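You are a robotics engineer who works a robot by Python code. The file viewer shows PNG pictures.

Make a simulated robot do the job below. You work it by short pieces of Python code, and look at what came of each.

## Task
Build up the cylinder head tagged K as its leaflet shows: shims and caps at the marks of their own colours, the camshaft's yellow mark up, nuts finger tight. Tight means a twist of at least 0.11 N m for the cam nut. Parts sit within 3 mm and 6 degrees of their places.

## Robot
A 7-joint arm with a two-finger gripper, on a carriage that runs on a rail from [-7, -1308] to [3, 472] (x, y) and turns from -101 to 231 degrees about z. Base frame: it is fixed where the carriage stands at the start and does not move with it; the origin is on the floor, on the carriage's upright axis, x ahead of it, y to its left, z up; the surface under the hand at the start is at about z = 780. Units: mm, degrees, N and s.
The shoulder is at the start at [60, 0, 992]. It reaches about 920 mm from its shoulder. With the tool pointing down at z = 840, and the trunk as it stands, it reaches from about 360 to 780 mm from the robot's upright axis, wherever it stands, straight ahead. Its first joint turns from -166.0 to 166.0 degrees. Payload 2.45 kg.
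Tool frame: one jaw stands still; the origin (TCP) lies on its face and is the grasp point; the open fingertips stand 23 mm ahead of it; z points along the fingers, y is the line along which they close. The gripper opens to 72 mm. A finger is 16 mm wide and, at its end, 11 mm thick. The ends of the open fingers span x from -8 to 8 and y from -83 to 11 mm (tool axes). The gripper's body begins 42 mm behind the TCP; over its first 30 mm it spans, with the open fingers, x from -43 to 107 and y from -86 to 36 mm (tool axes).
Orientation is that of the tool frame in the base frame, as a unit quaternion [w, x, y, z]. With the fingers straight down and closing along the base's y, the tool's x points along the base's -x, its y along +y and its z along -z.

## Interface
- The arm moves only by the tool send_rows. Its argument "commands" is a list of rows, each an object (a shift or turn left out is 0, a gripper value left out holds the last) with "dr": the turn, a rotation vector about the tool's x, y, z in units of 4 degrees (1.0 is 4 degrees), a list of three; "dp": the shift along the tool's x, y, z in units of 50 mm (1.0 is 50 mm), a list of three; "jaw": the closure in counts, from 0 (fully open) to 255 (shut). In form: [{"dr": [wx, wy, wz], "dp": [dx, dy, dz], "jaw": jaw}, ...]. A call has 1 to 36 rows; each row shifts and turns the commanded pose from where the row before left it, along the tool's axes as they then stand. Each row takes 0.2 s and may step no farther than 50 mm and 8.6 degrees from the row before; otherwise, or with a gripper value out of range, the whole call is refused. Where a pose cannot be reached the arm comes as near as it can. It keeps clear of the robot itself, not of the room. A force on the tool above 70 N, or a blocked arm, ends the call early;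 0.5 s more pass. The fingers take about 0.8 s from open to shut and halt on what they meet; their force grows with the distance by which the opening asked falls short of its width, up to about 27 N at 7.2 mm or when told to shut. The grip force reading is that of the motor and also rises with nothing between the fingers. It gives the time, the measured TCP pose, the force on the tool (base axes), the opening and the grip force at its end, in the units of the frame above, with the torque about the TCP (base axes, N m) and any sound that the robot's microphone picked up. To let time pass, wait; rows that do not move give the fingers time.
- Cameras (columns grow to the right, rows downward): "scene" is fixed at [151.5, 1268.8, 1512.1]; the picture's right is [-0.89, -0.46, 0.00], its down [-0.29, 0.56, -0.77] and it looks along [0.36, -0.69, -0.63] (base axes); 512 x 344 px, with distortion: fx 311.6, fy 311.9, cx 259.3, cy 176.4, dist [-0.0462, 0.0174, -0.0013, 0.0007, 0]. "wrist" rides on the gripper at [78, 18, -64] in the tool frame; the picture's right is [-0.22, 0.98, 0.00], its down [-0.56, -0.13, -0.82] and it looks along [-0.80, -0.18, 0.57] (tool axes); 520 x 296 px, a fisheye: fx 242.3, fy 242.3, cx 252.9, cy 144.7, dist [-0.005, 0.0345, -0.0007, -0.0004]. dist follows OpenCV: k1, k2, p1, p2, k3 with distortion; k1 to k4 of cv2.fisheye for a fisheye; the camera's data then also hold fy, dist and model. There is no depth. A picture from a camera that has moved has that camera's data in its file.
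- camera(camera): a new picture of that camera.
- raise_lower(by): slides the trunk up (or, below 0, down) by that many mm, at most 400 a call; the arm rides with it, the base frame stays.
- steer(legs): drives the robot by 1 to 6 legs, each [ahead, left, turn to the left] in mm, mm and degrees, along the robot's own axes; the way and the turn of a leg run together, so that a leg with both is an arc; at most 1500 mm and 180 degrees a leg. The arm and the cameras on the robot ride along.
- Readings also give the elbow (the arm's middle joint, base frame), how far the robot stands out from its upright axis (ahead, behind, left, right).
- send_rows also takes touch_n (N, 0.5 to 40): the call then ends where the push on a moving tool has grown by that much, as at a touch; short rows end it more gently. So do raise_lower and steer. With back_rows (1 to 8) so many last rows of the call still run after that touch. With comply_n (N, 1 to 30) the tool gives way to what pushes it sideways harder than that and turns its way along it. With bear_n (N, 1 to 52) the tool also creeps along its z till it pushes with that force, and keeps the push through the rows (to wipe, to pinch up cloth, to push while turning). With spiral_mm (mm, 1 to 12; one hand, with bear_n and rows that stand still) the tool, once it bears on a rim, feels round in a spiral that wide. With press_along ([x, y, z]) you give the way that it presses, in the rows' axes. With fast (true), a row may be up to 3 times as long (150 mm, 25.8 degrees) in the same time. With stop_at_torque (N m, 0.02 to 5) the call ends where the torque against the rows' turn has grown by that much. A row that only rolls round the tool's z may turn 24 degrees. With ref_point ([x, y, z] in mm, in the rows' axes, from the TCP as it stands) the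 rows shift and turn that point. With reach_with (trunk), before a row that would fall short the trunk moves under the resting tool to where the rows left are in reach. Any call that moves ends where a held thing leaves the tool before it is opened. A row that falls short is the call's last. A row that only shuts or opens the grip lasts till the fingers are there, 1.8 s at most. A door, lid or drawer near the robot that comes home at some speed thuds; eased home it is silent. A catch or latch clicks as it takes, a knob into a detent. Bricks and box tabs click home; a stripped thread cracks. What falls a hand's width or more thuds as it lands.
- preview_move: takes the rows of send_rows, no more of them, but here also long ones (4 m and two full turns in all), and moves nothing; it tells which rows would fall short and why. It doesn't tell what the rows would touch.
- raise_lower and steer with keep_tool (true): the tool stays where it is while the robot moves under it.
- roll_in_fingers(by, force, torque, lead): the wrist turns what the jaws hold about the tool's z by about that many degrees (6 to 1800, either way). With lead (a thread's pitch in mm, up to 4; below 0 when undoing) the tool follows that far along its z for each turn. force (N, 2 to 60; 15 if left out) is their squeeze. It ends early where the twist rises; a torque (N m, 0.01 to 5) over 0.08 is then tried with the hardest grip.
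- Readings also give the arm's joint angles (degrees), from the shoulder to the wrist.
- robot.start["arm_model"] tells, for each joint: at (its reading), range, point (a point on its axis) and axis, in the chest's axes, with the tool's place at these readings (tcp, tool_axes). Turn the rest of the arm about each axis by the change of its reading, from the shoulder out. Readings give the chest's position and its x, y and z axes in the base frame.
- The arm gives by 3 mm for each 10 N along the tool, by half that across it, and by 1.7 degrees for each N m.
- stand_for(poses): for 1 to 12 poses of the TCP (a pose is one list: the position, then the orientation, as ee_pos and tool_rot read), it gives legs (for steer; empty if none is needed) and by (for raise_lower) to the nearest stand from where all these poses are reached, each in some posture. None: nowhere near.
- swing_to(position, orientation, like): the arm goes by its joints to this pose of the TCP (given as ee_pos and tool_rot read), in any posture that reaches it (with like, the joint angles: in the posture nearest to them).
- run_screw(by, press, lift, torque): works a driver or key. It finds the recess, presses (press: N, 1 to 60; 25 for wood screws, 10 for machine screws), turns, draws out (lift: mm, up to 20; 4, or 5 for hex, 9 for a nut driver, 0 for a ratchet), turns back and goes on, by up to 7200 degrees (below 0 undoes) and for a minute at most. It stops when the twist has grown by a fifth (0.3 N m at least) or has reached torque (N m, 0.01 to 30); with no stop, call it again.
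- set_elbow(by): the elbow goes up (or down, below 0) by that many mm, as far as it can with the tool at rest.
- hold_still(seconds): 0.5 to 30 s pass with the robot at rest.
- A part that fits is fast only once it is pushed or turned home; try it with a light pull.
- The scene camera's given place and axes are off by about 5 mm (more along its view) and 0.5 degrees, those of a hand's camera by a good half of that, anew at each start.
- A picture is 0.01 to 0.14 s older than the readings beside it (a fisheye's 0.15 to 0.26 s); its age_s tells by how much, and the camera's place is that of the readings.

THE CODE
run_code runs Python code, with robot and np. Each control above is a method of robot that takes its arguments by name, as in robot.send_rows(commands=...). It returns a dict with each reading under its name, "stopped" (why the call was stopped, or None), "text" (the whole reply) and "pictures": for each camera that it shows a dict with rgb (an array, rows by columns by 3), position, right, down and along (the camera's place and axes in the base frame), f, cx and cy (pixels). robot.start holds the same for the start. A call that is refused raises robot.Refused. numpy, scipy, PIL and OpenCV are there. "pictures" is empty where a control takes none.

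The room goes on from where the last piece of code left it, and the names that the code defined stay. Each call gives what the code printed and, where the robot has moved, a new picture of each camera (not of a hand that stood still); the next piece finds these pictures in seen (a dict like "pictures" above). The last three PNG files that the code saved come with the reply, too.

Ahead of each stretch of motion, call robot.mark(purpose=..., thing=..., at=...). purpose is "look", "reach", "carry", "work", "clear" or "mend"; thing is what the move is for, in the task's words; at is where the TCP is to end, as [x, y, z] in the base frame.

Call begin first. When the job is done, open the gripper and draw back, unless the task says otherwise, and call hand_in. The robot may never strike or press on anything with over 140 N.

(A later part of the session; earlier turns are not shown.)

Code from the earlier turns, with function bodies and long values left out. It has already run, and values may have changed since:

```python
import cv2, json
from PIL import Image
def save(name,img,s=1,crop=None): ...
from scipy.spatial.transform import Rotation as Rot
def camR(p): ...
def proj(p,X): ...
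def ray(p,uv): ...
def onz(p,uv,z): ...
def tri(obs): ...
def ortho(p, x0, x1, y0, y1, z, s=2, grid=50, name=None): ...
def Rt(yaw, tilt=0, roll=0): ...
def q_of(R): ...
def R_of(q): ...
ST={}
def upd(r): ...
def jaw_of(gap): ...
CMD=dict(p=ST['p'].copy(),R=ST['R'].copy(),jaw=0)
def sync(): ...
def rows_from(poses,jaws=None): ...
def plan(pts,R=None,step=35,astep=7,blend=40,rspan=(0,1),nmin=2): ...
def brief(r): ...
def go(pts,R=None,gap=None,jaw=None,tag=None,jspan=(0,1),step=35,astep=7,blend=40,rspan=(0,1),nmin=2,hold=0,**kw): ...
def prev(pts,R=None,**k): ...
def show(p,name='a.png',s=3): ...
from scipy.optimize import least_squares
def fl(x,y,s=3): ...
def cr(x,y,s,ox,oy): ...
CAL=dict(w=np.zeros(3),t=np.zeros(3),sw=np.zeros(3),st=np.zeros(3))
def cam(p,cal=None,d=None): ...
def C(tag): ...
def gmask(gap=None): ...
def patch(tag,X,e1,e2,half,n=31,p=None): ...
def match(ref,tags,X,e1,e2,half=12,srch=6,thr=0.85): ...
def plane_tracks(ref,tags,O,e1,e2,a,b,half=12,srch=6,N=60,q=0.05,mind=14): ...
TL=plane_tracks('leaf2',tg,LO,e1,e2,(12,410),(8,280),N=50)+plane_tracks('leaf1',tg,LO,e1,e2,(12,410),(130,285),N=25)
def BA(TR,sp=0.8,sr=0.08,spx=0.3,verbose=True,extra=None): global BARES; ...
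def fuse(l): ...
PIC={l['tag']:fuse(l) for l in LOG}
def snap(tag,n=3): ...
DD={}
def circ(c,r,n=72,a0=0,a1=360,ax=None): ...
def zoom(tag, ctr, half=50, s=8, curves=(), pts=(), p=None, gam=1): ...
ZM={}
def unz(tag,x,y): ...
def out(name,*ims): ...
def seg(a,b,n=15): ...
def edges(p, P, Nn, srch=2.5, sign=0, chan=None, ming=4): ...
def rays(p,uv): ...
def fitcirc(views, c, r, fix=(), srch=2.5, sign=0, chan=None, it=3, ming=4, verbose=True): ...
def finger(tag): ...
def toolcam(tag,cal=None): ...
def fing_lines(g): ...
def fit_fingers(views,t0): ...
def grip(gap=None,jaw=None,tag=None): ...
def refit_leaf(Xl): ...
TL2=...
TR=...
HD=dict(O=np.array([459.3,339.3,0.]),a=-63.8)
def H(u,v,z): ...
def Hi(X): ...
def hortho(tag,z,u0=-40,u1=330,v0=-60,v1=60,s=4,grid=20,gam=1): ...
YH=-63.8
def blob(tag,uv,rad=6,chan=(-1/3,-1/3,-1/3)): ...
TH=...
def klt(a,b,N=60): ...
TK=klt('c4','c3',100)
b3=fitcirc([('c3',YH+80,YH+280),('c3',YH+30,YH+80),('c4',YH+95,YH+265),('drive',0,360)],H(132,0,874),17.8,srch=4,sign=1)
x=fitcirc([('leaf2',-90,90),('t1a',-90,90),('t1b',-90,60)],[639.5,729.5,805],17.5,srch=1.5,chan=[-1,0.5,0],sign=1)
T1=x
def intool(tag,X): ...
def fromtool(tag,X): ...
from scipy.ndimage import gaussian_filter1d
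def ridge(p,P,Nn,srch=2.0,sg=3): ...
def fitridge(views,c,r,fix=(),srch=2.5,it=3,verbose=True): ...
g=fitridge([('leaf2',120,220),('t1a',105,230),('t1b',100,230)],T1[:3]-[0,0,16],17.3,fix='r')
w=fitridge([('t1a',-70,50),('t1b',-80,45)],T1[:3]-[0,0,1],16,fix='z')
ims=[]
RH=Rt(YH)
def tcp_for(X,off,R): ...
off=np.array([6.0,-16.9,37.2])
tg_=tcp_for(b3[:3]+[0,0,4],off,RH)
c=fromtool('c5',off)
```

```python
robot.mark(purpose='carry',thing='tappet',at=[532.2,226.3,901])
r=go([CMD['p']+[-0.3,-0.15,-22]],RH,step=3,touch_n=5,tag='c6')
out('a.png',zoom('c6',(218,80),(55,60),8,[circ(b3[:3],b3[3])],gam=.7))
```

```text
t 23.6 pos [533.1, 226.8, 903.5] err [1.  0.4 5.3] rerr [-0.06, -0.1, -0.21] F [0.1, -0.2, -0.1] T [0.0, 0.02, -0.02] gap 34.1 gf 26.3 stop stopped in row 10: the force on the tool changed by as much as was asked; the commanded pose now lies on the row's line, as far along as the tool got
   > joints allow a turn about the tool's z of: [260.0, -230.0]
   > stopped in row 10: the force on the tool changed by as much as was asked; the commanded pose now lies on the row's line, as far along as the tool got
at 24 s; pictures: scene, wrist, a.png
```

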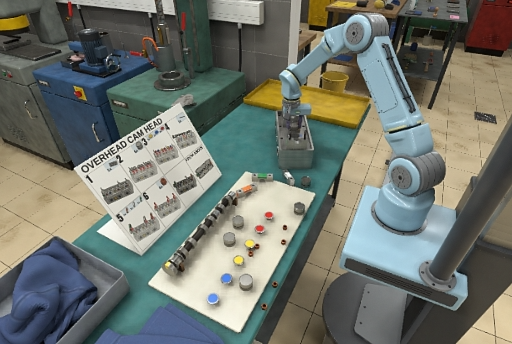

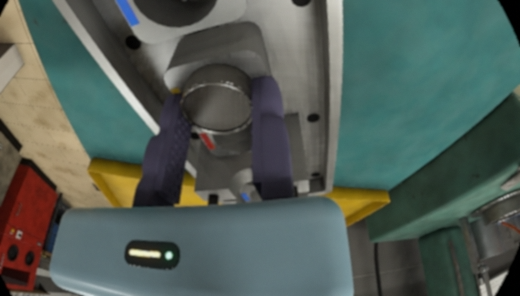

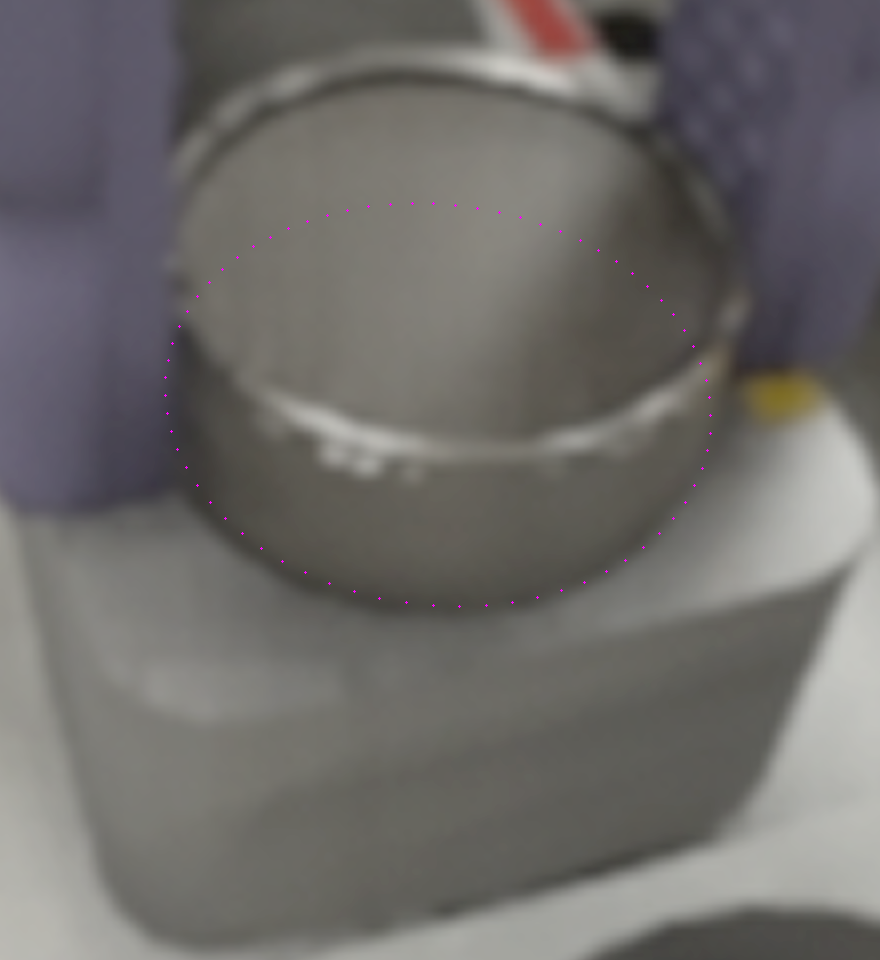

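```python
CMD['p']=np.array([532.2,226.4,903.5]); CMD['R']=RH.copy()
def go(pts,R=None,gap=None,jaw=None,tag=None,jspan=(0,1),step=35,astep=7,blend=40,rspan=(0,1),nmin=2,hold=0,quiet=False,**kw):
    p0,R0=CMD['p'].copy(),CMD['R'].copy()
    poses=plan(pts,R,step,astep,blend,rspan,nmin)
    poses+= [poses[-1]]*hold
    if gap is not None: jaw=jaw_of(gap)
    jaws=None
    if jaw is not None:
        n=len(poses); i0=int(jspan[0]*n); jaws=[None if i<i0 else jaw for i in range(n)]; CMD['jaw']=jaw
    assert len(poses)<=36,len(poses)
    r=robot.send_rows(commands=rows_from(poses,jaws),**kw); upd(r)
    CMD['p'],CMD['R']=poses[-1][0].copy(),poses[-1][1].copy()
    if r['stopped']:
        P=[(p0,R0)]+poses; best=None
        for (a,Ra),(b,Rb) in zip(P[:-1],P[1:]):
            t=np.clip((ST['p']-a)@(b-a)/((b-a)@(b-a)+1e-9),0,1); q=a+t*(b-a); d=np.linalg.norm(q-ST['p'])
            if best is None or d<best[0]: best=(d,q,Ra@Rot.from_rotvec(t*Rot.from_matrix(Ra.T@Rb).as_rotvec()).as_matrix())
        CMD['p'],CMD['R']=best[1],best[2]
    brief(r)
    if tag: snap(tag)
    return r
def brief(r):
    R=ST['R']; e=np.degrees(Rot.from_matrix(R@CMD['R'].T).as_rotvec())
    print('t',r['clock'],'pos',r['ee_pos'],'H',Hi(ST['p']),'err',ST['p']-CMD['p'],'rerr',e.round(2).tolist(),'F',r['force'],'T',r['wrist_torque'],'gap',r['finger_gap'],'gf',r['grip_force'])
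    known=('clock','ee_pos','tool_rot','force:','wrist_torque','finger_gap','grip_force','joint angles','elbow','trunk travel','robot x','stands out','chest ','joints allow')
    for l in r['text'].split('\n'):
        if not l.startswith(known): print('   >',l)
robot.mark(purpose='clear',thing='tappet',at=H(133,18,960).tolist())
r=grip(gap=46)
ey=RH[:,1]
r=go([CMD['p']+ey*2+[0,0,3],CMD['p']+ey*2+[0,0,45]],RH,tag='d1',step=20,blend=3)
show(PIC['d1'])
```

```text
t 24.2 pos [533.2, 226.8, 903.5] H [133.6  16.6 903.5] err [1.  0.4 0. ] rerr [0.0, 0.0, -0.21] F [0.6, -0.8, 0.4] T [-0.03, 0.02, 0.02] gap 46.0 gf 0.0
   > mean force: [0.39, -0.36, 0.35]
t 25.5 pos [533.8, 226.0, 948.0] H [134.6  16.8 948. ] err [-0.2 -1.3 -0.5] rerr [-0.06, -0.1, -0.21] F [-0.2, -0.5, 0.1] T [-0.03, 0.01, -0.02] gap 46.0 gf 0.1
at 25 s; pictures: scene, wrist, a.png
```

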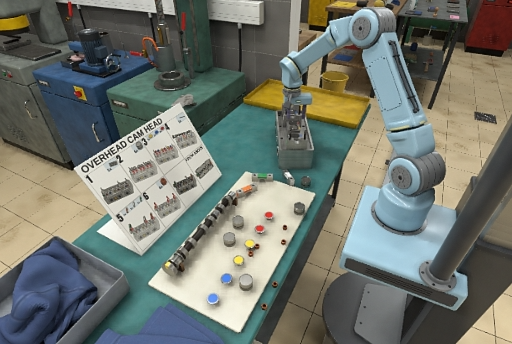

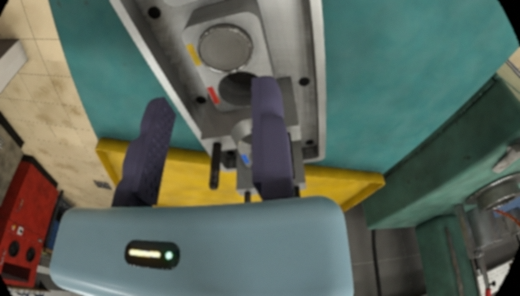

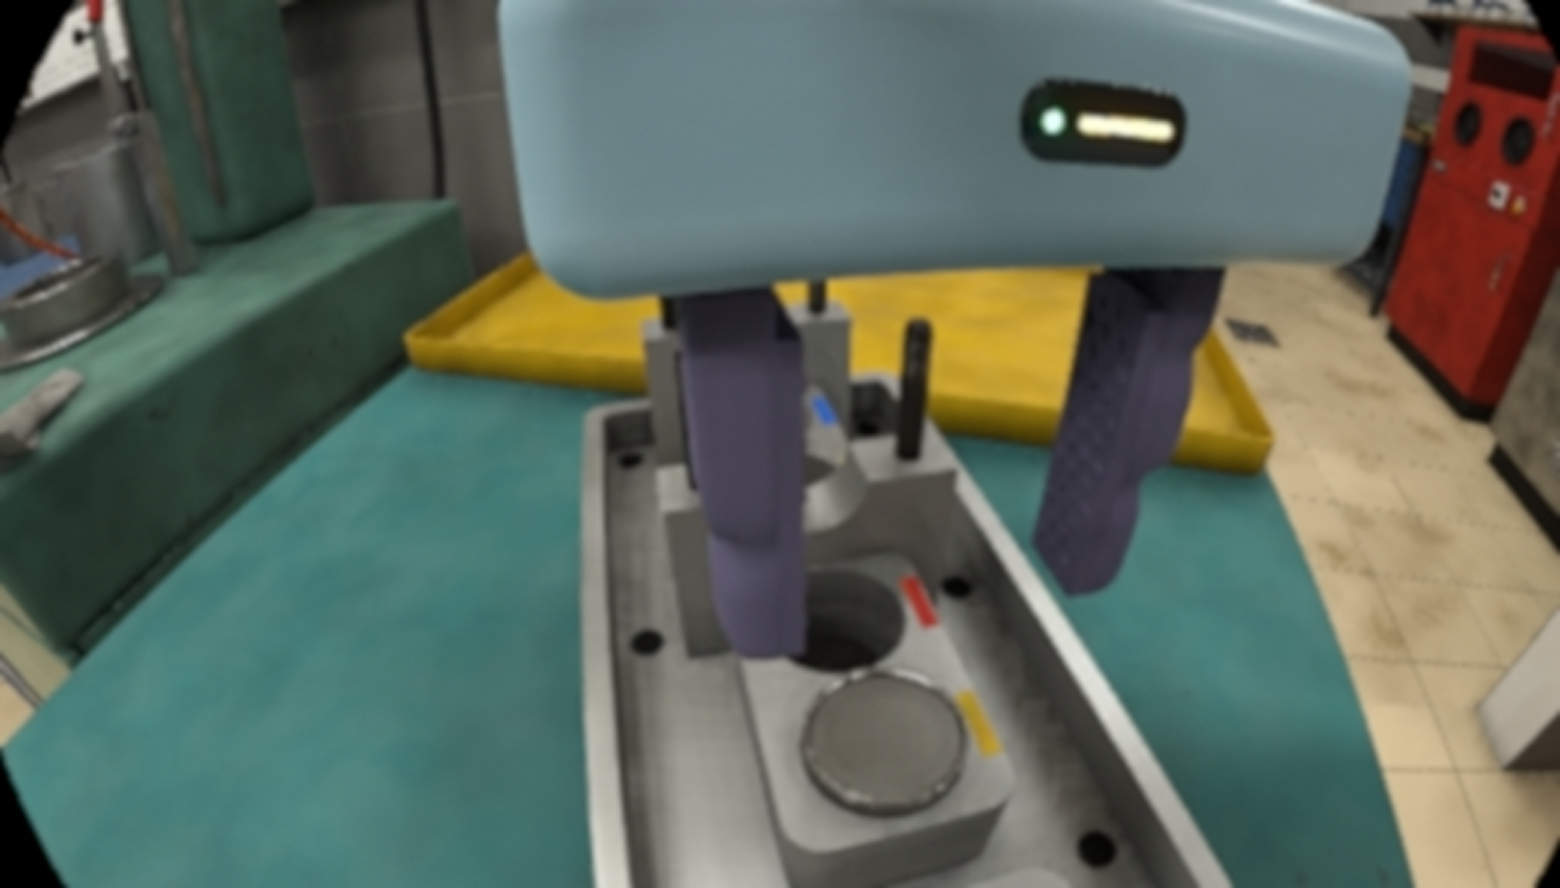

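```python
SC=C('S0')
def sp(x,y,z): return onz(SC,cr(x,y,6,140,160),z)
TAP=[sp(995,114,806),sp(957,275,814),sp(589,356,814),sp(536,458,814),sp(636,713,814)]
print(np.array(TAP))
NUT=[sp(869,400,798),sp(861,489,798),sp(702,514,798),sp(663,560,798),sp(809,743,790),sp(745,876,790)]
print(np.array(NUT))
SH=[sp(772,327,800),sp(717,409,800),sp(657,499,800),sp(591,600,800),sp(519,708,800),sp(438,829,800)]
print(np.array(SH))
robot.mark(purpose='reach',thing='tappet',at=[400,440,880])
r=go([H(130,18,985),H(35,0,985)],RH,tag='d2',gap=50,blend=25)
show(PIC['d2'])
R2=Rt(-45)
prev([(400,455,985),tcp_for(TAP[0]+[0,0,60],(0,-23,0),R2),tcp_for(TAP[0]+[0,0,11],(0,-19,0),R2)],R2)
```

```text
[[386.4 418.  806. ]
 [355.  563.8 814. ]
 [500.1 703.1 814. ]
 [489.6 772.5 814. ]
 [380.2 872.8 814. ]]
[[366.8 652.5 798. ]
 [347.7 706.8 798. ]
 [409.2 754.9 798. ]
 [413.2 787.  798. ]
 [314.5 838.8 790. ]
 [312.3 906.  790. ]]
[[431.8 630.3 800. ]
 [431.9 694.2 800. ]
 [431.8 758.1 800. ]
 [431.2 822.9 800. ]
 [431.  885.9 800. ]
 [431.  949.7 800. ]]
t 27.1 pos [475.4, 307.3, 985.7] H [ 35.8   0.3 985.7] err [ 0.6 -0.6  0.7] rerr [-0.06, -0.1, -0.21] F [0.4, -0.1, -0.6] T [0.0, 0.02, 0.0] gap 50.1 gf 0.1
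every row is in reach
at 27 s; pictures: scene, wrist, a.png
```

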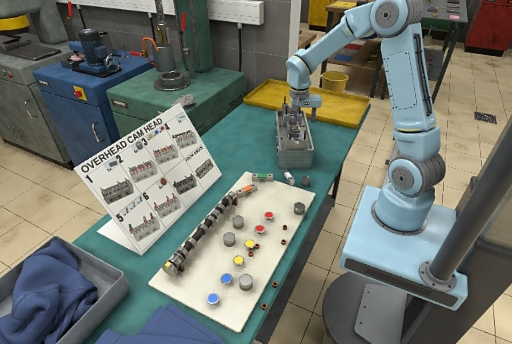

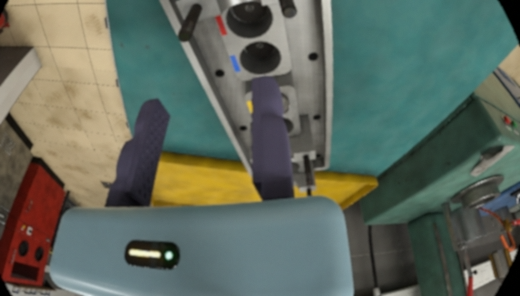

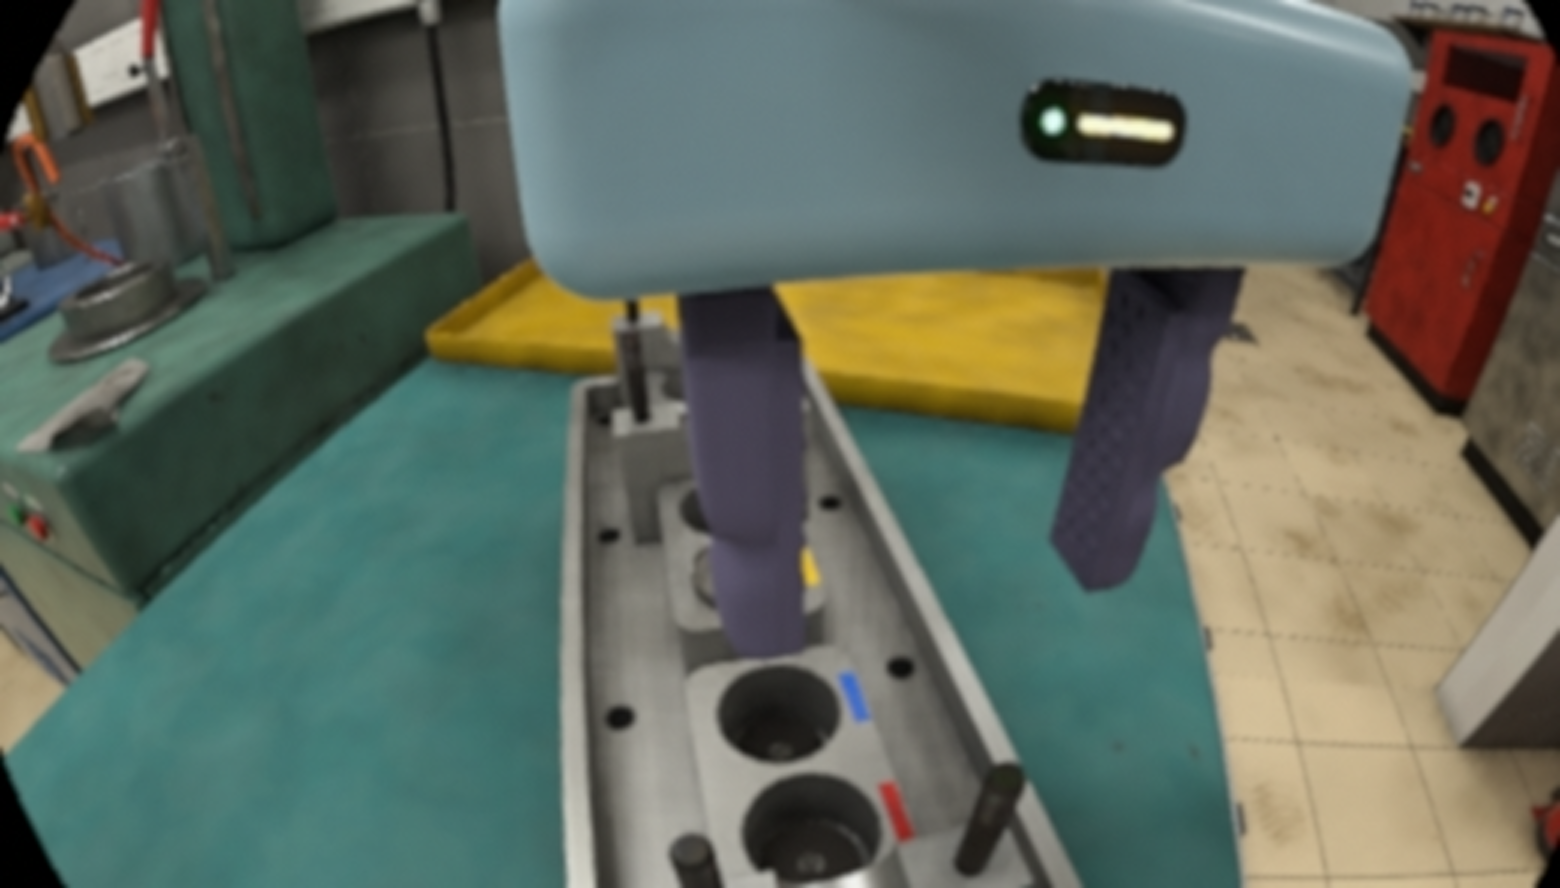

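```python
ims=[]
cal0=dict(CAL); cal0['t']=np.zeros(3)
for tag in ['leaf1','leaf2','d1','c1']:
    p=toolcam(tag,cal0); g={'leaf1':71.6,'leaf2':50.2,'d1':46,'c1':34.1}[tag]
    ims.append(zoom(tag,np.array([0,-g-3,0.]),(24,60),8,p=p,gam=0.55))
    print(ZM[tag])
out('a.png',*ims)
```

```text
(array([115.2, 149.9]), 24, 60, 8, -1)
(array([146.1, 144.9]), 24, 60, 8, -1)
(array([153. , 143.8]), 24, 60, 8, -1)
(array([173.7, 140.5]), 24, 60, 8, -1)
at 27 s; pictures: a.png
```

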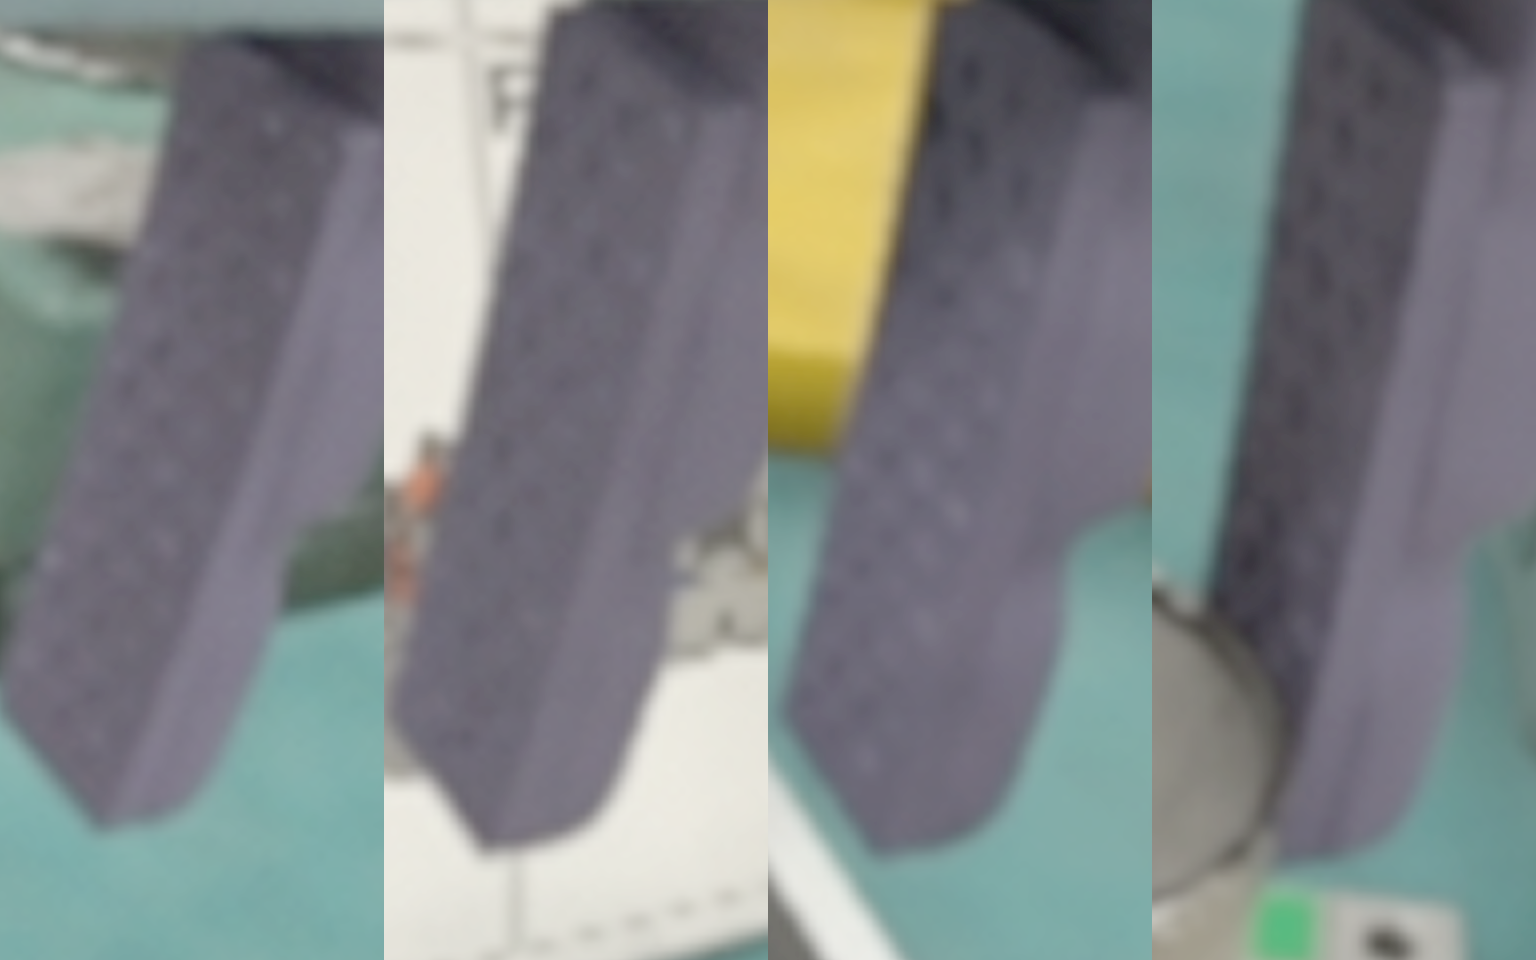

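```python
def sh(tag,g):
    p=toolcam(tag,cal0); p['position']=p['position']+[0,g,0]; return p
near=[('leaf1',71.6,(101,835)),('leaf2',50.2,(483-384,857)),('d1',46,(877-768,860))]
far=[('leaf1',71.6,(-3,704)),('leaf2',50.2,(386-384,718)),('d1',46,(780-768,716))]
for L in (near,far): print(tri([(sh(t,g),unz(t,*xy)) for t,g,xy in L]))
print(proj(sh('c1',34.1),tri([(sh(t,g),unz(t,*xy)) for t,g,xy in near])[0]), unz('c1',1275-1152,866))
# edges of the pad as planes through the camera
for tag,g in [('start',71.6),('drive',71.6),('leaf1',71.6),('leaf2',50.2),('t1a',50.2),('d2',50.1),('d1',46),('c1',34.1),('c3',34.1)]:
    cal=dict(CAL); cal['t']=np.array([-0.4,-1.9,-0.6]); p=toolcam(tag,cal); o=[]
    for P,n in [(seg((-8,-g,5),(-8,-g,-25),30),(0,1,0)),(seg((8,0,5),(8,0,-15),30),(0,-1,0))]:
        e,ok,gg=edges(p,P,np.tile(np.array(n,float),(len(P),1)),3.0,0); d=rays(p,e[ok]); o.append(np.median(d[:,1]/d[:,0]))
    print(tag,g,np.round(o,4).tolist())
```

```text
(array([ 6.7,  0.5, 25.3]), [array([0.1, 0.1]), array([-0.6,  0. ]), array([ 0.5, -0.1])])
(array([-7.1,  1.3, 24.3]), [array([ 0. , -0.2]), array([-0.4,  0.3]), array([ 0.4, -0.1])])
[183.8  91.5] (np.float64(182.36459656253533), np.float64(92.29614139986697))
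start 71.6 [1.0256, 0.2278]
drive 71.6 [1.0233, 0.2249]
leaf1 71.6 [1.0233, 0.2235]
leaf2 50.2 [0.7762, 0.2264]
t1a 50.2 [0.7751, 0.2249]
d2 50.1 [0.7786, 0.2292]
d1 46 [0.7343, 0.2285]
c1 34.1 [0.5956, 0.2299]
c3 34.1 [0.5967, 0.2342]
at 27 s; pictures: none, as the robot has not moved
```

```python
def BA(TR,sp=0.5,sr=0.06,spx=0.2,verbose=True,t0=(0.7,-1.3,-1.2),st=0.05,w0=(0,0,0),sw=0.4,intr=False):
    tags=sorted({k for t in TR for k in t if k!='S0'})
    X0=np.array([tri([(C(k),uv) for k,uv in t.items()])[0] for t in TR])
    idx={k:[i for i,t in enumerate(TR) if k in t] for k in tags+['S0']}
    UV={k:np.array([TR[i][k] for i in idx[k]]).reshape(-1,2) for k in idx}
    ng=16; nc=ng+6*len(tags)
    def un(x):
        cal=dict(w=x[0:3],t=x[3:6],sw=x[6:9],st=x[9:12],k=x[12:16]); return cal,x[ng:nc].reshape(-1,6),x[nc:].reshape(-1,3)
    def rs(x):
        cal,D,X=un(x)
        return [(proj(cam(PIC[k],cal,D[j] if k!='S0' else None),X[idx[k]])-UV[k]) if len(idx[k]) else np.zeros((0,2)) for j,k in enumerate(tags+['S0'])]
    pw=1/np.r_[[sw]*3,[st]*3,[.5]*3,[6]*3,([2,2,2,2] if intr else [1e-3]*4),np.tile([sp]*3+[sr]*3,len(tags))]
    xp=np.zeros(nc); xp[3:6]=t0; xp[:3]=w0
    x=np.r_[CAL['w'],CAL['t'],CAL['sw'],CAL['st'],np.zeros(4),np.concatenate([DD.get(k,np.zeros(6)) for k in tags]),X0.ravel()]
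    pid=np.concatenate([np.repeat(idx[k],2) for k in tags+['S0']]).astype(int)
    vid=np.concatenate([[j]*(2*len(idx[k])) for j,k in enumerate(tags+['S0'])]).astype(int)
    F=lambda x:np.concatenate([r.ravel() for r in rs(x)])
    for it in range(30):
        r0=F(x); J=np.zeros((len(r0),len(x))); ar=np.arange(len(r0))
        for j in range(ng):
            y=x.copy();y[j]+=1e-4;J[:,j]=(F(y)-r0)/1e-4
        for j in range(6):
            y=x.copy();y[ng+j:nc:6]+=1e-4;dd=(F(y)-r0)/1e-4;m=vid<len(tags);J[ar[m],ng+6*vid[m]+j]=dd[m]
        for j in range(3):
            y=x.copy();y[nc+j::3]+=1e-4;J[ar,nc+3*pid+j]=(F(y)-r0)/1e-4
        e=np.repeat(np.linalg.norm(r0.reshape(-1,2),axis=1),2)
        c=max(2*spx,4*0.7**it); w=1/(1+(e/c)**2)/spx**2
        w=np.where(vid==len(tags),w*0.4,w)
        Hh=J.T@(J*w[:,None]); g=J.T@(w*r0)
        Hh[np.arange(nc),np.arange(nc)]+=pw**2; g[:nc]+=pw**2*(x[:nc]-xp)
        Hh+=1e-6*np.eye(len(x))
        dx=-np.linalg.solve(Hh,g); x=x+dx
        if it>8 and np.abs(dx[:nc]).max()<2e-3: break
    cal,D,X=un(x); sd=np.sqrt(np.diag(np.linalg.inv(Hh)))
    R=rs(x)
    if verbose:
        for i,k in enumerate(['w','t','sw','st','k']): print(k,cal[k].round(2).tolist(),'+-',sd[3*i:3*i+len(cal[k])].round(2).tolist())
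        for j,(k,o) in enumerate(zip(tags+['S0'],R)):
            e=np.linalg.norm(o,axis=1)
            if len(e): print(k,len(o),'med %.2f'%np.median(e),'n>1:',(e>1).sum(), D[j].round(2).tolist() if k!='S0' else '')
        print('cost',(w*r0**2).sum(),((pw*(x[:nc]-xp))**2).sum())
    return cal,dict(zip(tags,D)),X
_cam=cam
def cam(p,cal=None,d=None):
    q=_cam(p,cal,d); k=(cal or CAL).get('k')
    if k is not None and p['model']=='fisheye':
        q['f']=p['f']+k[0];q['fy']=p['fy']+k[0];q['cx']=p['cx']+k[1];q['cy']=p['cy']+k[2];q['dist']=p['dist']+np.array([k[3]*0.005,0,0,0])
    return q
def holes(tag,Xs,R=4.5):
    o={}
    for i,X in enumerate(Xs):
        p=C(tag); uv=proj(p,X); rad=R*1.5*p['f']/np.linalg.norm(X-p['position'])
        if not(rad<uv[0]<519-rad and rad*.8<uv[1]<295-rad*.8): continue
        b=blob(tag,uv,rad); g=PIC[tag]['rgb'][int(round(b[1])),int(round(b[0]))].mean()
        if np.hypot(*(np.array(b)-uv))<0.7*rad and g<30: o[i]=b
    return o
HOL=[H(100.2,48.3,849.3),H(100.2,-50.5,849.3),H(193.1,48.3,849.3),H(193.1,-50.5,849.3),H(287,48.3,849.3)]
vis={'c3':[1,2,4],'c4':[1,2,4],'c5':[1,2,4],'c6':[1,2],'d1':[1,2,3,4],'d2':[0,1,2,3],'c2':[3],'drive':[0,1,2]}
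TH2=[{} for h in HOL]
for k,v in vis.items():
    o=holes(k,HOL); print(k,{i:np.round(b,1).tolist() for i,b in o.items()})
    for i in v:
        if i in o: TH2[i][k]=o[i]
TH2=[t for t in TH2 if len(t)>1]
TK2=klt('c5','c4',80)+klt('c6','c5',80)+klt('d1','c4',80)+klt('d2','c3',80)+klt('d2','c2',80)
print(len(TK2))
ALL=TR+TH[3:]+TH2+TL+TL2+TK+TK2
cal,D,X2=BA(ALL,intr=False)
cal_,D_,X_=BA(ALL,intr=True)
```

```text
c3 {1: [180.2, 9.0], 2: [297.0, 64.9], 4: [303.9, 120.0]}
c4 {1: [152.8, 15.5], 2: [301.9, 82.9]}
c5 {1: [142.1, 28.4], 2: [309.7, 101.4]}
c6 {1: [131.9, 42.4], 2: [313.4, 117.4], 3: [192.7, 135.2]}
d1 {1: [153.6, 12.5], 2: [304.0, 81.2], 3: [199.8, 99.9]}
d2 {0: [313.3, 56.1], 1: [219.0, 72.9], 2: [316.9, 116.7], 3: [242.2, 127.9]}
c2 {3: [229.7, 147.3]}
drive {}
89
w [-0.11, -0.04, 0.11] +- [0.04, 0.07, 0.06]
t [0.72, -1.29, -1.2] +- [0.05, 0.05, 0.05]
sw [-0.31, 0.03, -0.88] +- [0.1, 0.18, 0.12]
st [0.14, -9.95, -0.44] +- [3.25, 2.25, 2.53]
k [-0.0, -0.0, 0.0, -0.0] +- [0.0, 0.0, 0.0, 0.0]
c1 29 med 0.03 n>1: 0 [1.53, 1.41, 0.61, 0.05, -0.11, 0.17]
c2 17 med 0.07 n>1: 0 [-0.6, -0.14, 0.69, -0.03, -0.01, -0.05]
c3 40 med 0.12 n>1: 1 [1.21, -0.42, 0.12, -0.0, -0.05, 0.03]
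c4 71 med 0.08 n>1: 1 [-0.16, -0.22, -0.48, 0.02, 0.03, 0.01]
c5 43 med 0.07 n>1: 0 [-0.1, 0.06, 0.22, -0.02, 0.01, 0.02]
c6 20 med 0.08 n>1: 0 [-0.08, -0.16, -0.29, -0.0, -0.02, -0.01]
d1 26 med 0.10 n>1: 0 [-0.28, 1.25, -0.36, 0.07, 0.04, 0.0]
d2 28 med 0.06 n>1: 0 [0.28, 0.14, -0.18, -0.02, -0.01, 0.1]
drive 117 med 0.08 n>1: 1 [0.51, -0.16, 0.56, 0.02, -0.03, -0.08]
leaf1 90 med 0.06 n>1: 0 [-0.21, 0.0, 0.1, -0.01, -0.01, -0.04]
leaf2 75 med 0.05 n>1: 0 [-0.52, 0.38, -0.18, -0.03, 0.01, -0.01]
start 6 med 0.16 n>1: 1 [-0.5, -0.55, -0.12, -0.05, 0.04, -0.06]
t1a 45 med 0.05 n>1: 0 [-0.41, -0.8, -0.32, -0.04, 0.02, -0.07]
t1b 23 med 0.06 n>1: 0 [-0.69, -0.73, -0.36, -0.01, 0.02, 0.01]
S0 17 med 0.34 n>1: 0 
cost 215.79225111386168 86.77298455840277
w [-0.14, -0.24, -0.07] +- [0.1, 0.13, 0.14]
t [0.71, -1.3, -1.2] +- [0.05, 0.05, 0.05]
sw [-0.39, -0.07, -0.88] +- [0.1, 0.18, 0.11]
st [-1.37, -8.67, -0.46] +- [3.25, 2.28, 2.53]
k [-1.42, 0.65, -0.24, 0.14] +- [0.36, 0.75, 0.54, 0.22]
c1 29 med 0.03 n>1: 1 [1.62, 1.02, 0.49, 0.08, -0.12, 0.14]
c2 17 med 0.07 n>1: 0 [-0.87, 0.01, 0.51, 0.0, 0.01, -0.05]
c3 40 med 0.11 n>1: 1 [1.15, -0.47, 0.24, -0.01, -0.04, 0.03]
c4 71 med 0.09 n>1: 1 [-0.21, -0.29, -0.31, 0.01, 0.02, -0.0]
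c5 43 med 0.07 n>1: 0 [-0.14, -0.06, 0.35, -0.03, 0.01, 0.01]
c6 20 med 0.08 n>1: 0 [-0.13, -0.29, -0.15, -0.01, -0.02, -0.02]
d1 26 med 0.10 n>1: 0 [-0.34, 1.17, -0.19, 0.06, 0.03, -0.0]
d2 28 med 0.06 n>1: 0 [0.08, 0.13, -0.29, -0.01, 0.01, 0.08]
drive 117 med 0.08 n>1: 1 [0.95, -0.18, -0.23, 0.02, -0.01, -0.07]
leaf1 90 med 0.06 n>1: 0 [-0.27, 0.16, 0.03, 0.01, -0.02, -0.02]
leaf2 75 med 0.05 n>1: 0 [-0.54, 0.55, -0.06, -0.02, 0.02, 0.02]
start 6 med 0.13 n>1: 0 [-0.28, -0.68, -0.15, -0.09, 0.01, -0.07]
t1a 45 med 0.06 n>1: 0 [-0.4, -0.54, -0.1, -0.03, 0.02, -0.06]
t1b 23 med 0.06 n>1: 0 [-0.61, -0.46, -0.15, -0.0, 0.01, 0.01]
S0 17 med 0.38 n>1: 0 
cost 211.18049718289342 78.61452738910837
at 27 s; pictures: none, as the robot has not moved
```

```python
CAL.update(cal); DD.update(D)
print(np.array([Hi(x) for x in X2[len(TR)+2:len(TR)+2+len(TH2)]]))
A=YH
b3=fitcirc([('c3',A+30,A+280),('c4',A+95,A+265),('c5',A+150,A+210)],H(128,-1,879),17.2,srch=2.5,sign=1); print(Hi(b3[:3]))
zb,rb=b3[2],b3[3]
b1=fitcirc([('d2',A-130,A+120)],H(35,-1,zb),rb,fix='z',srch=4,sign=1); print(Hi(b1[:3]))
b2=fitcirc([('d2',0,360)],H(73,-1,zb),rb,fix='z',srch=4,sign=1); print(Hi(b2[:3]))
b4=fitcirc([('d1',A-210,A+10)],H(166,-1,zb),rb,fix='zr',srch=4,sign=1); print(Hi(b4[:3]))
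b4=fitcirc([('c3',A+70,A+170)],H(166,-1,zb),rb,fix='zr',srch=4,sign=1); print(Hi(b4[:3]))
b6=fitcirc([('start',0,360)],H(262,-1,zb),rb,fix='zr',srch=5,sign=1); print(Hi(b6[:3]))
b5=fitcirc([('start',A-30,A+130)],H(224,-1,zb),rb,fix='zr',srch=5,sign=1); print(Hi(b5[:3]))
Image.fromarray(np.vstack([hortho(k,zb,gam=.7) for k in ['d2','d1','start']])).save('a.png')
Image.fromarray(np.vstack([hortho(k,907.5,gam=.7) for k in ['d2','d1','start']])).save('b.png')
```

```text
[[103.9 -51.7 846.9]
 [199.1  48.2 846.6]
 [201.5 -52.1 845.6]]
circle [515.79, 220.91, 878.18, 17.19] n 95 med px 0.20
[131.2  -1.6 878.2]
circle [472.38, 306.2, 878.18, 17.3] n 50 med px 0.19
[ 35.5  -2.9 878.2]
circle [489.79, 271.6, 878.18, 17.22] n 72 med px 0.19
[ 74.2  -2.5 878.2]
circle [533.32, 186.17, 878.18, 17.19] n 44 med px 0.27
[170.1  -1.2 878.2]
circle [532.9, 186.45, 878.18, 17.19] n 20 med px 0.12
[169.6  -1.4 878.2]
circle [575.39, 98.68, 878.18, 17.19] n 72 med px 0.32
[267.2  -2.1 878.2]
circle [557.7, 133.31, 878.18, 17.19] n 32 med px 0.21
[228.3  -2.7 878.2]
at 27 s; pictures: a.png, b.png
```

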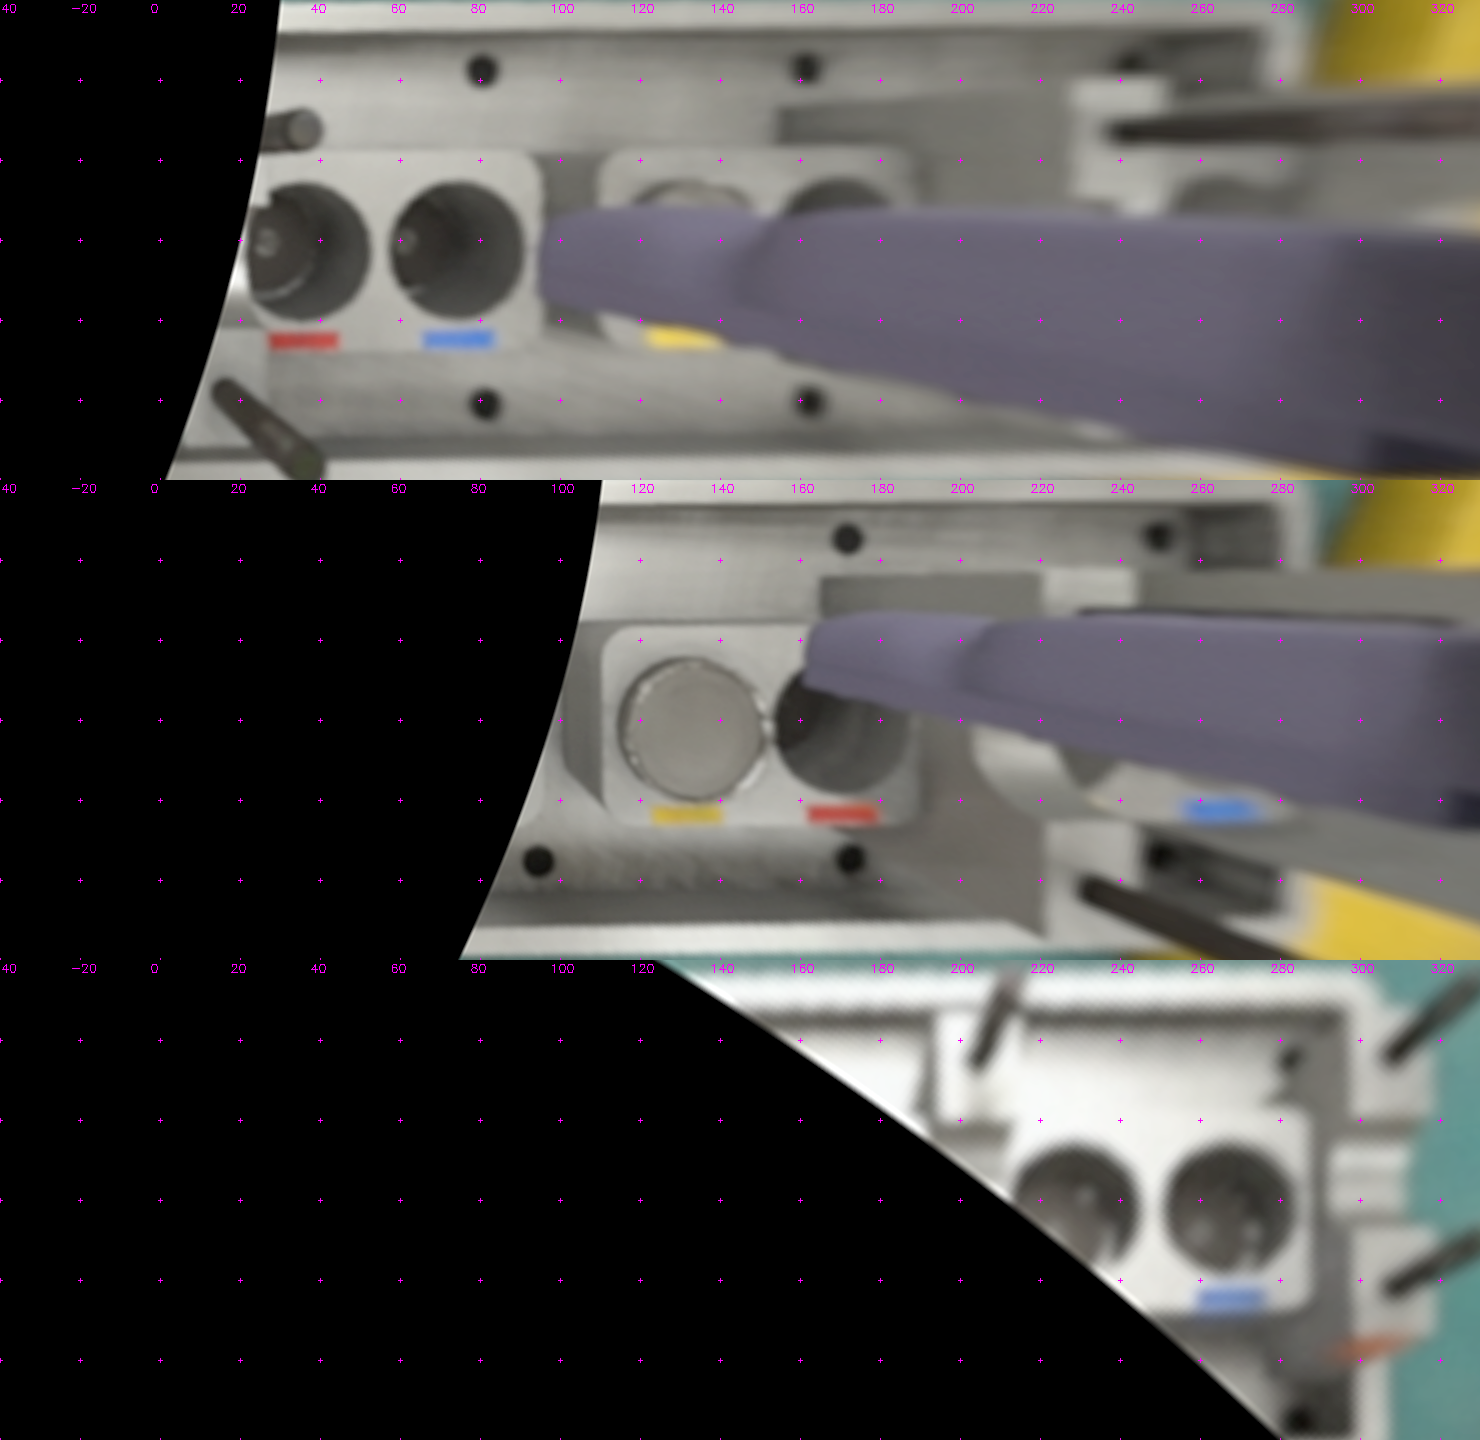

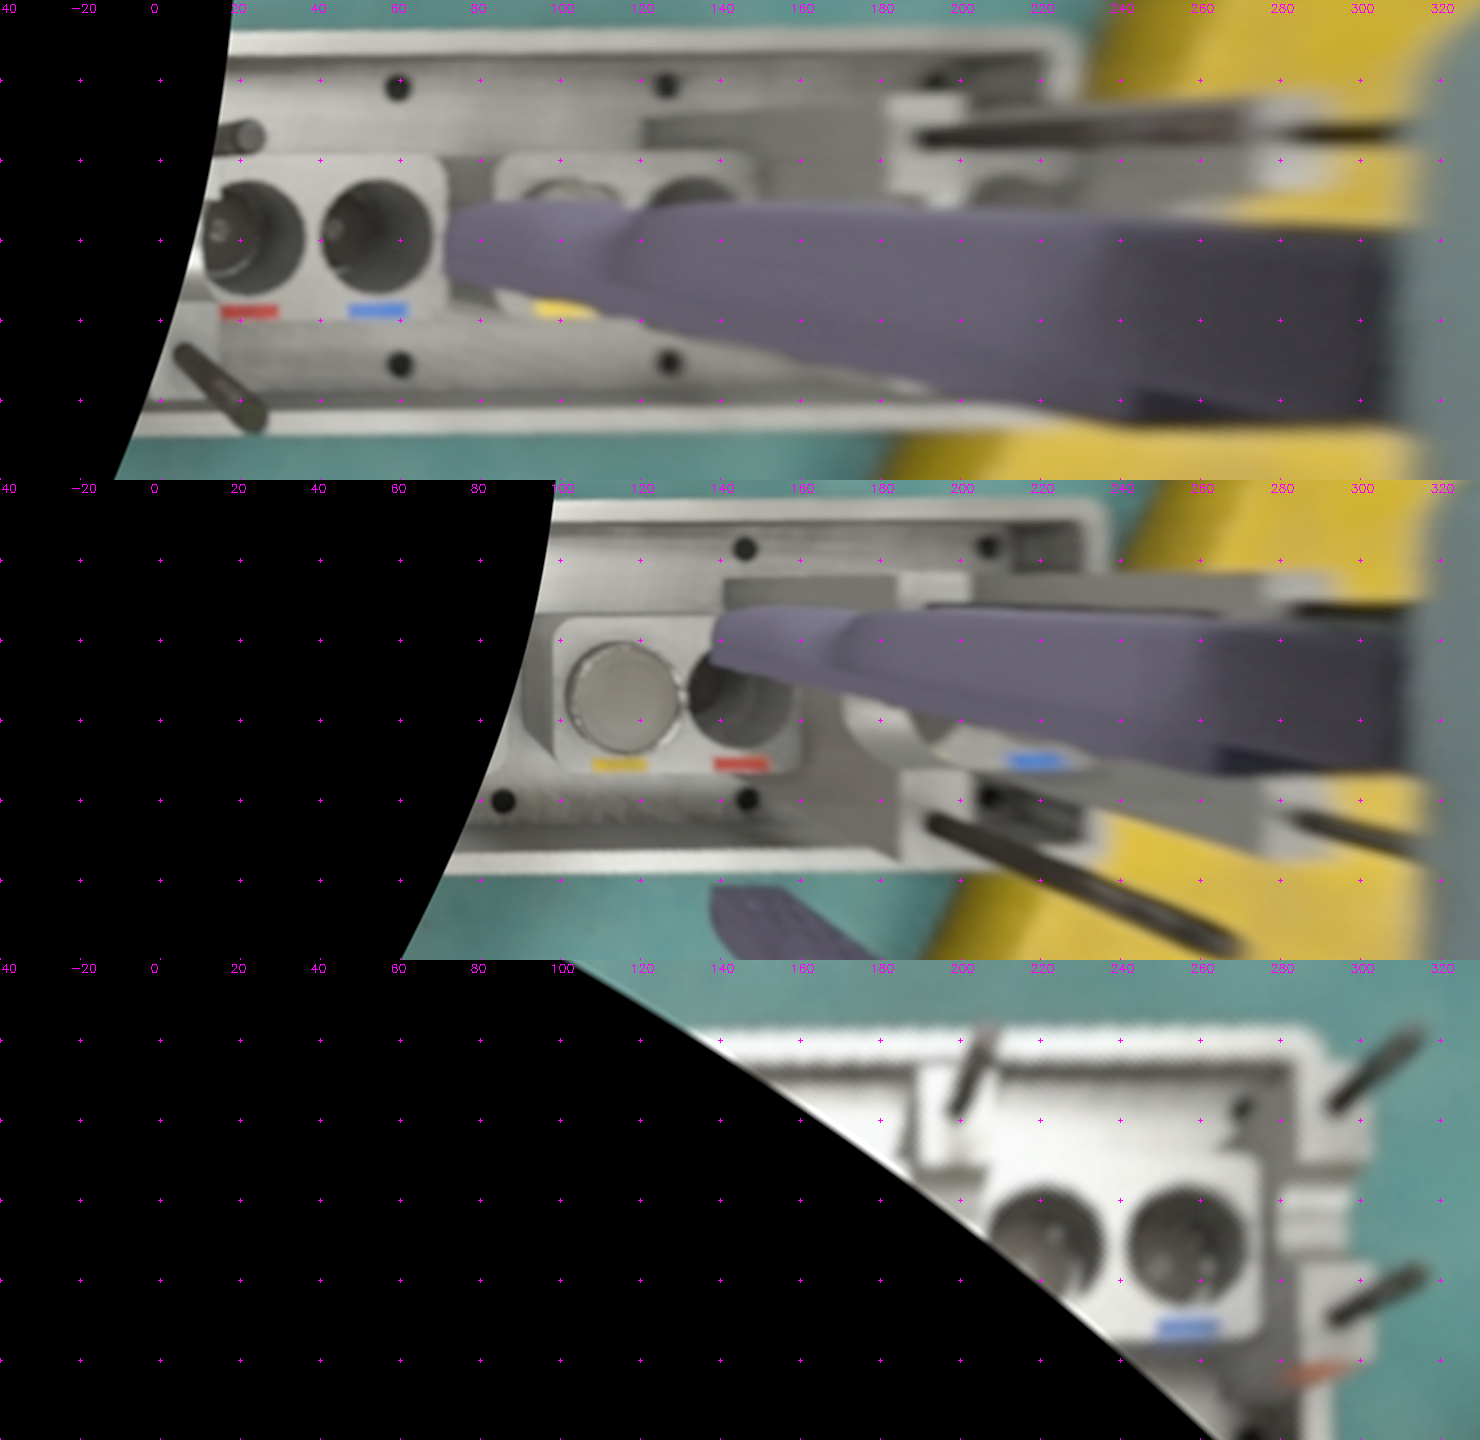

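```python
O_=H(6.8,-3.2,0); HD['O']=O_; HD['a']=-63.15; YH=-63.15; RH=Rt(YH)
BU=[28.7,67.3,124.7,163.3,220.7,259.3]; ZD=878.3
print([Hi(b[:3]).round(1).tolist() for b in (b1,b2,b3,b4,b5,b6)])
SC=C('S0')
TAP=[sp(995,114,805),sp(957,275,813),sp(589,356,813),sp(536,458,813),sp(636,713,813)]
TAP[0]=onz(C('c1'),fl(1339,706),805); print(np.array(TAP))
tp=tcp_for(TAP[0]+[0,0,48],(0,-23,0),RH)
robot.mark(purpose='reach',thing='tappet',at=(tp-[0,0,36]).tolist())
r=go([(tp[0],tp[1],985),tp],RH,tag='t2a',blend=60)
def fit_tappet(tags,c,r=17.25,show=True,fix='zr'):
    # top centre of a standing tappet, from its groove and the inner wall of its rim
    def yw(t): R=PIC[t]['Rtool']; return np.degrees(np.arctan2(-R[1,0],-R[0,0]))
    w=fitridge([(t,yw(t)-75,yw(t)+45) for t in tags],np.array(c)-[0,0,1],15.8,fix='zr',srch=3.5)
    g=fitridge([(t,yw(t)+105,yw(t)+225) for t in tags],w[:3]-[0,0,14.5],r,fix='zr',srch=2)
    cc=np.r_[(w[:2]+g[:2])/2,c[2]]
    if show: out('a.png',*[zoom(t,cc-[0,0,10],50,6,[circ(cc,r),circ(cc-[0,0,15.5],r),circ(cc-[0,0,26],r)],gam=.7) for t in tags])
    return cc
print('first tappet again'); fit_tappet(['t1a','t1b'],[643,729.5,804.7],show=False)
c=fit_tappet(['t2a'],[TAP[0][0],TAP[0][1],804.7]); print(c)
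```

```text
[[28.7, -0.0, 878.2], [67.4, -0.1, 878.2], [124.4, 0.2, 878.2], [162.9, -0.1, 878.2], [221.5, -2.0, 878.2], [260.4, -1.8, 878.2]]
[[383.1 418.8 805. ]
 [356.  562.2 813. ]
 [502.1 701.5 813. ]
 [491.7 771.1 813. ]
 [382.2 872.2 813. ]]
t 29.6 pos [403.4, 428.5, 853.4] H [-111.6   -6.3  853.4] err [-0.2 -0.7  0.4] rerr [0.0, 0.0, 0.06] F [-0.6, -0.1, 1.2] T [0.0, -0.01, 0.01] gap 50.1 gf 0.0
first tappet again
ridge [641.8, 728.9, 803.7, 15.8] n 60 med px 0.46
ridge [641.18, 729.16, 789.2, 17.25] n 60 med px 0.25
ridge [383.65, 420.01, 803.7, 15.8] n 30 med px 0.39
ridge [383.33, 419.68, 789.2, 17.25] n 30 med px 0.01
[383.5 419.8 804.7]
at 30 s; pictures: scene, wrist, a.png
```

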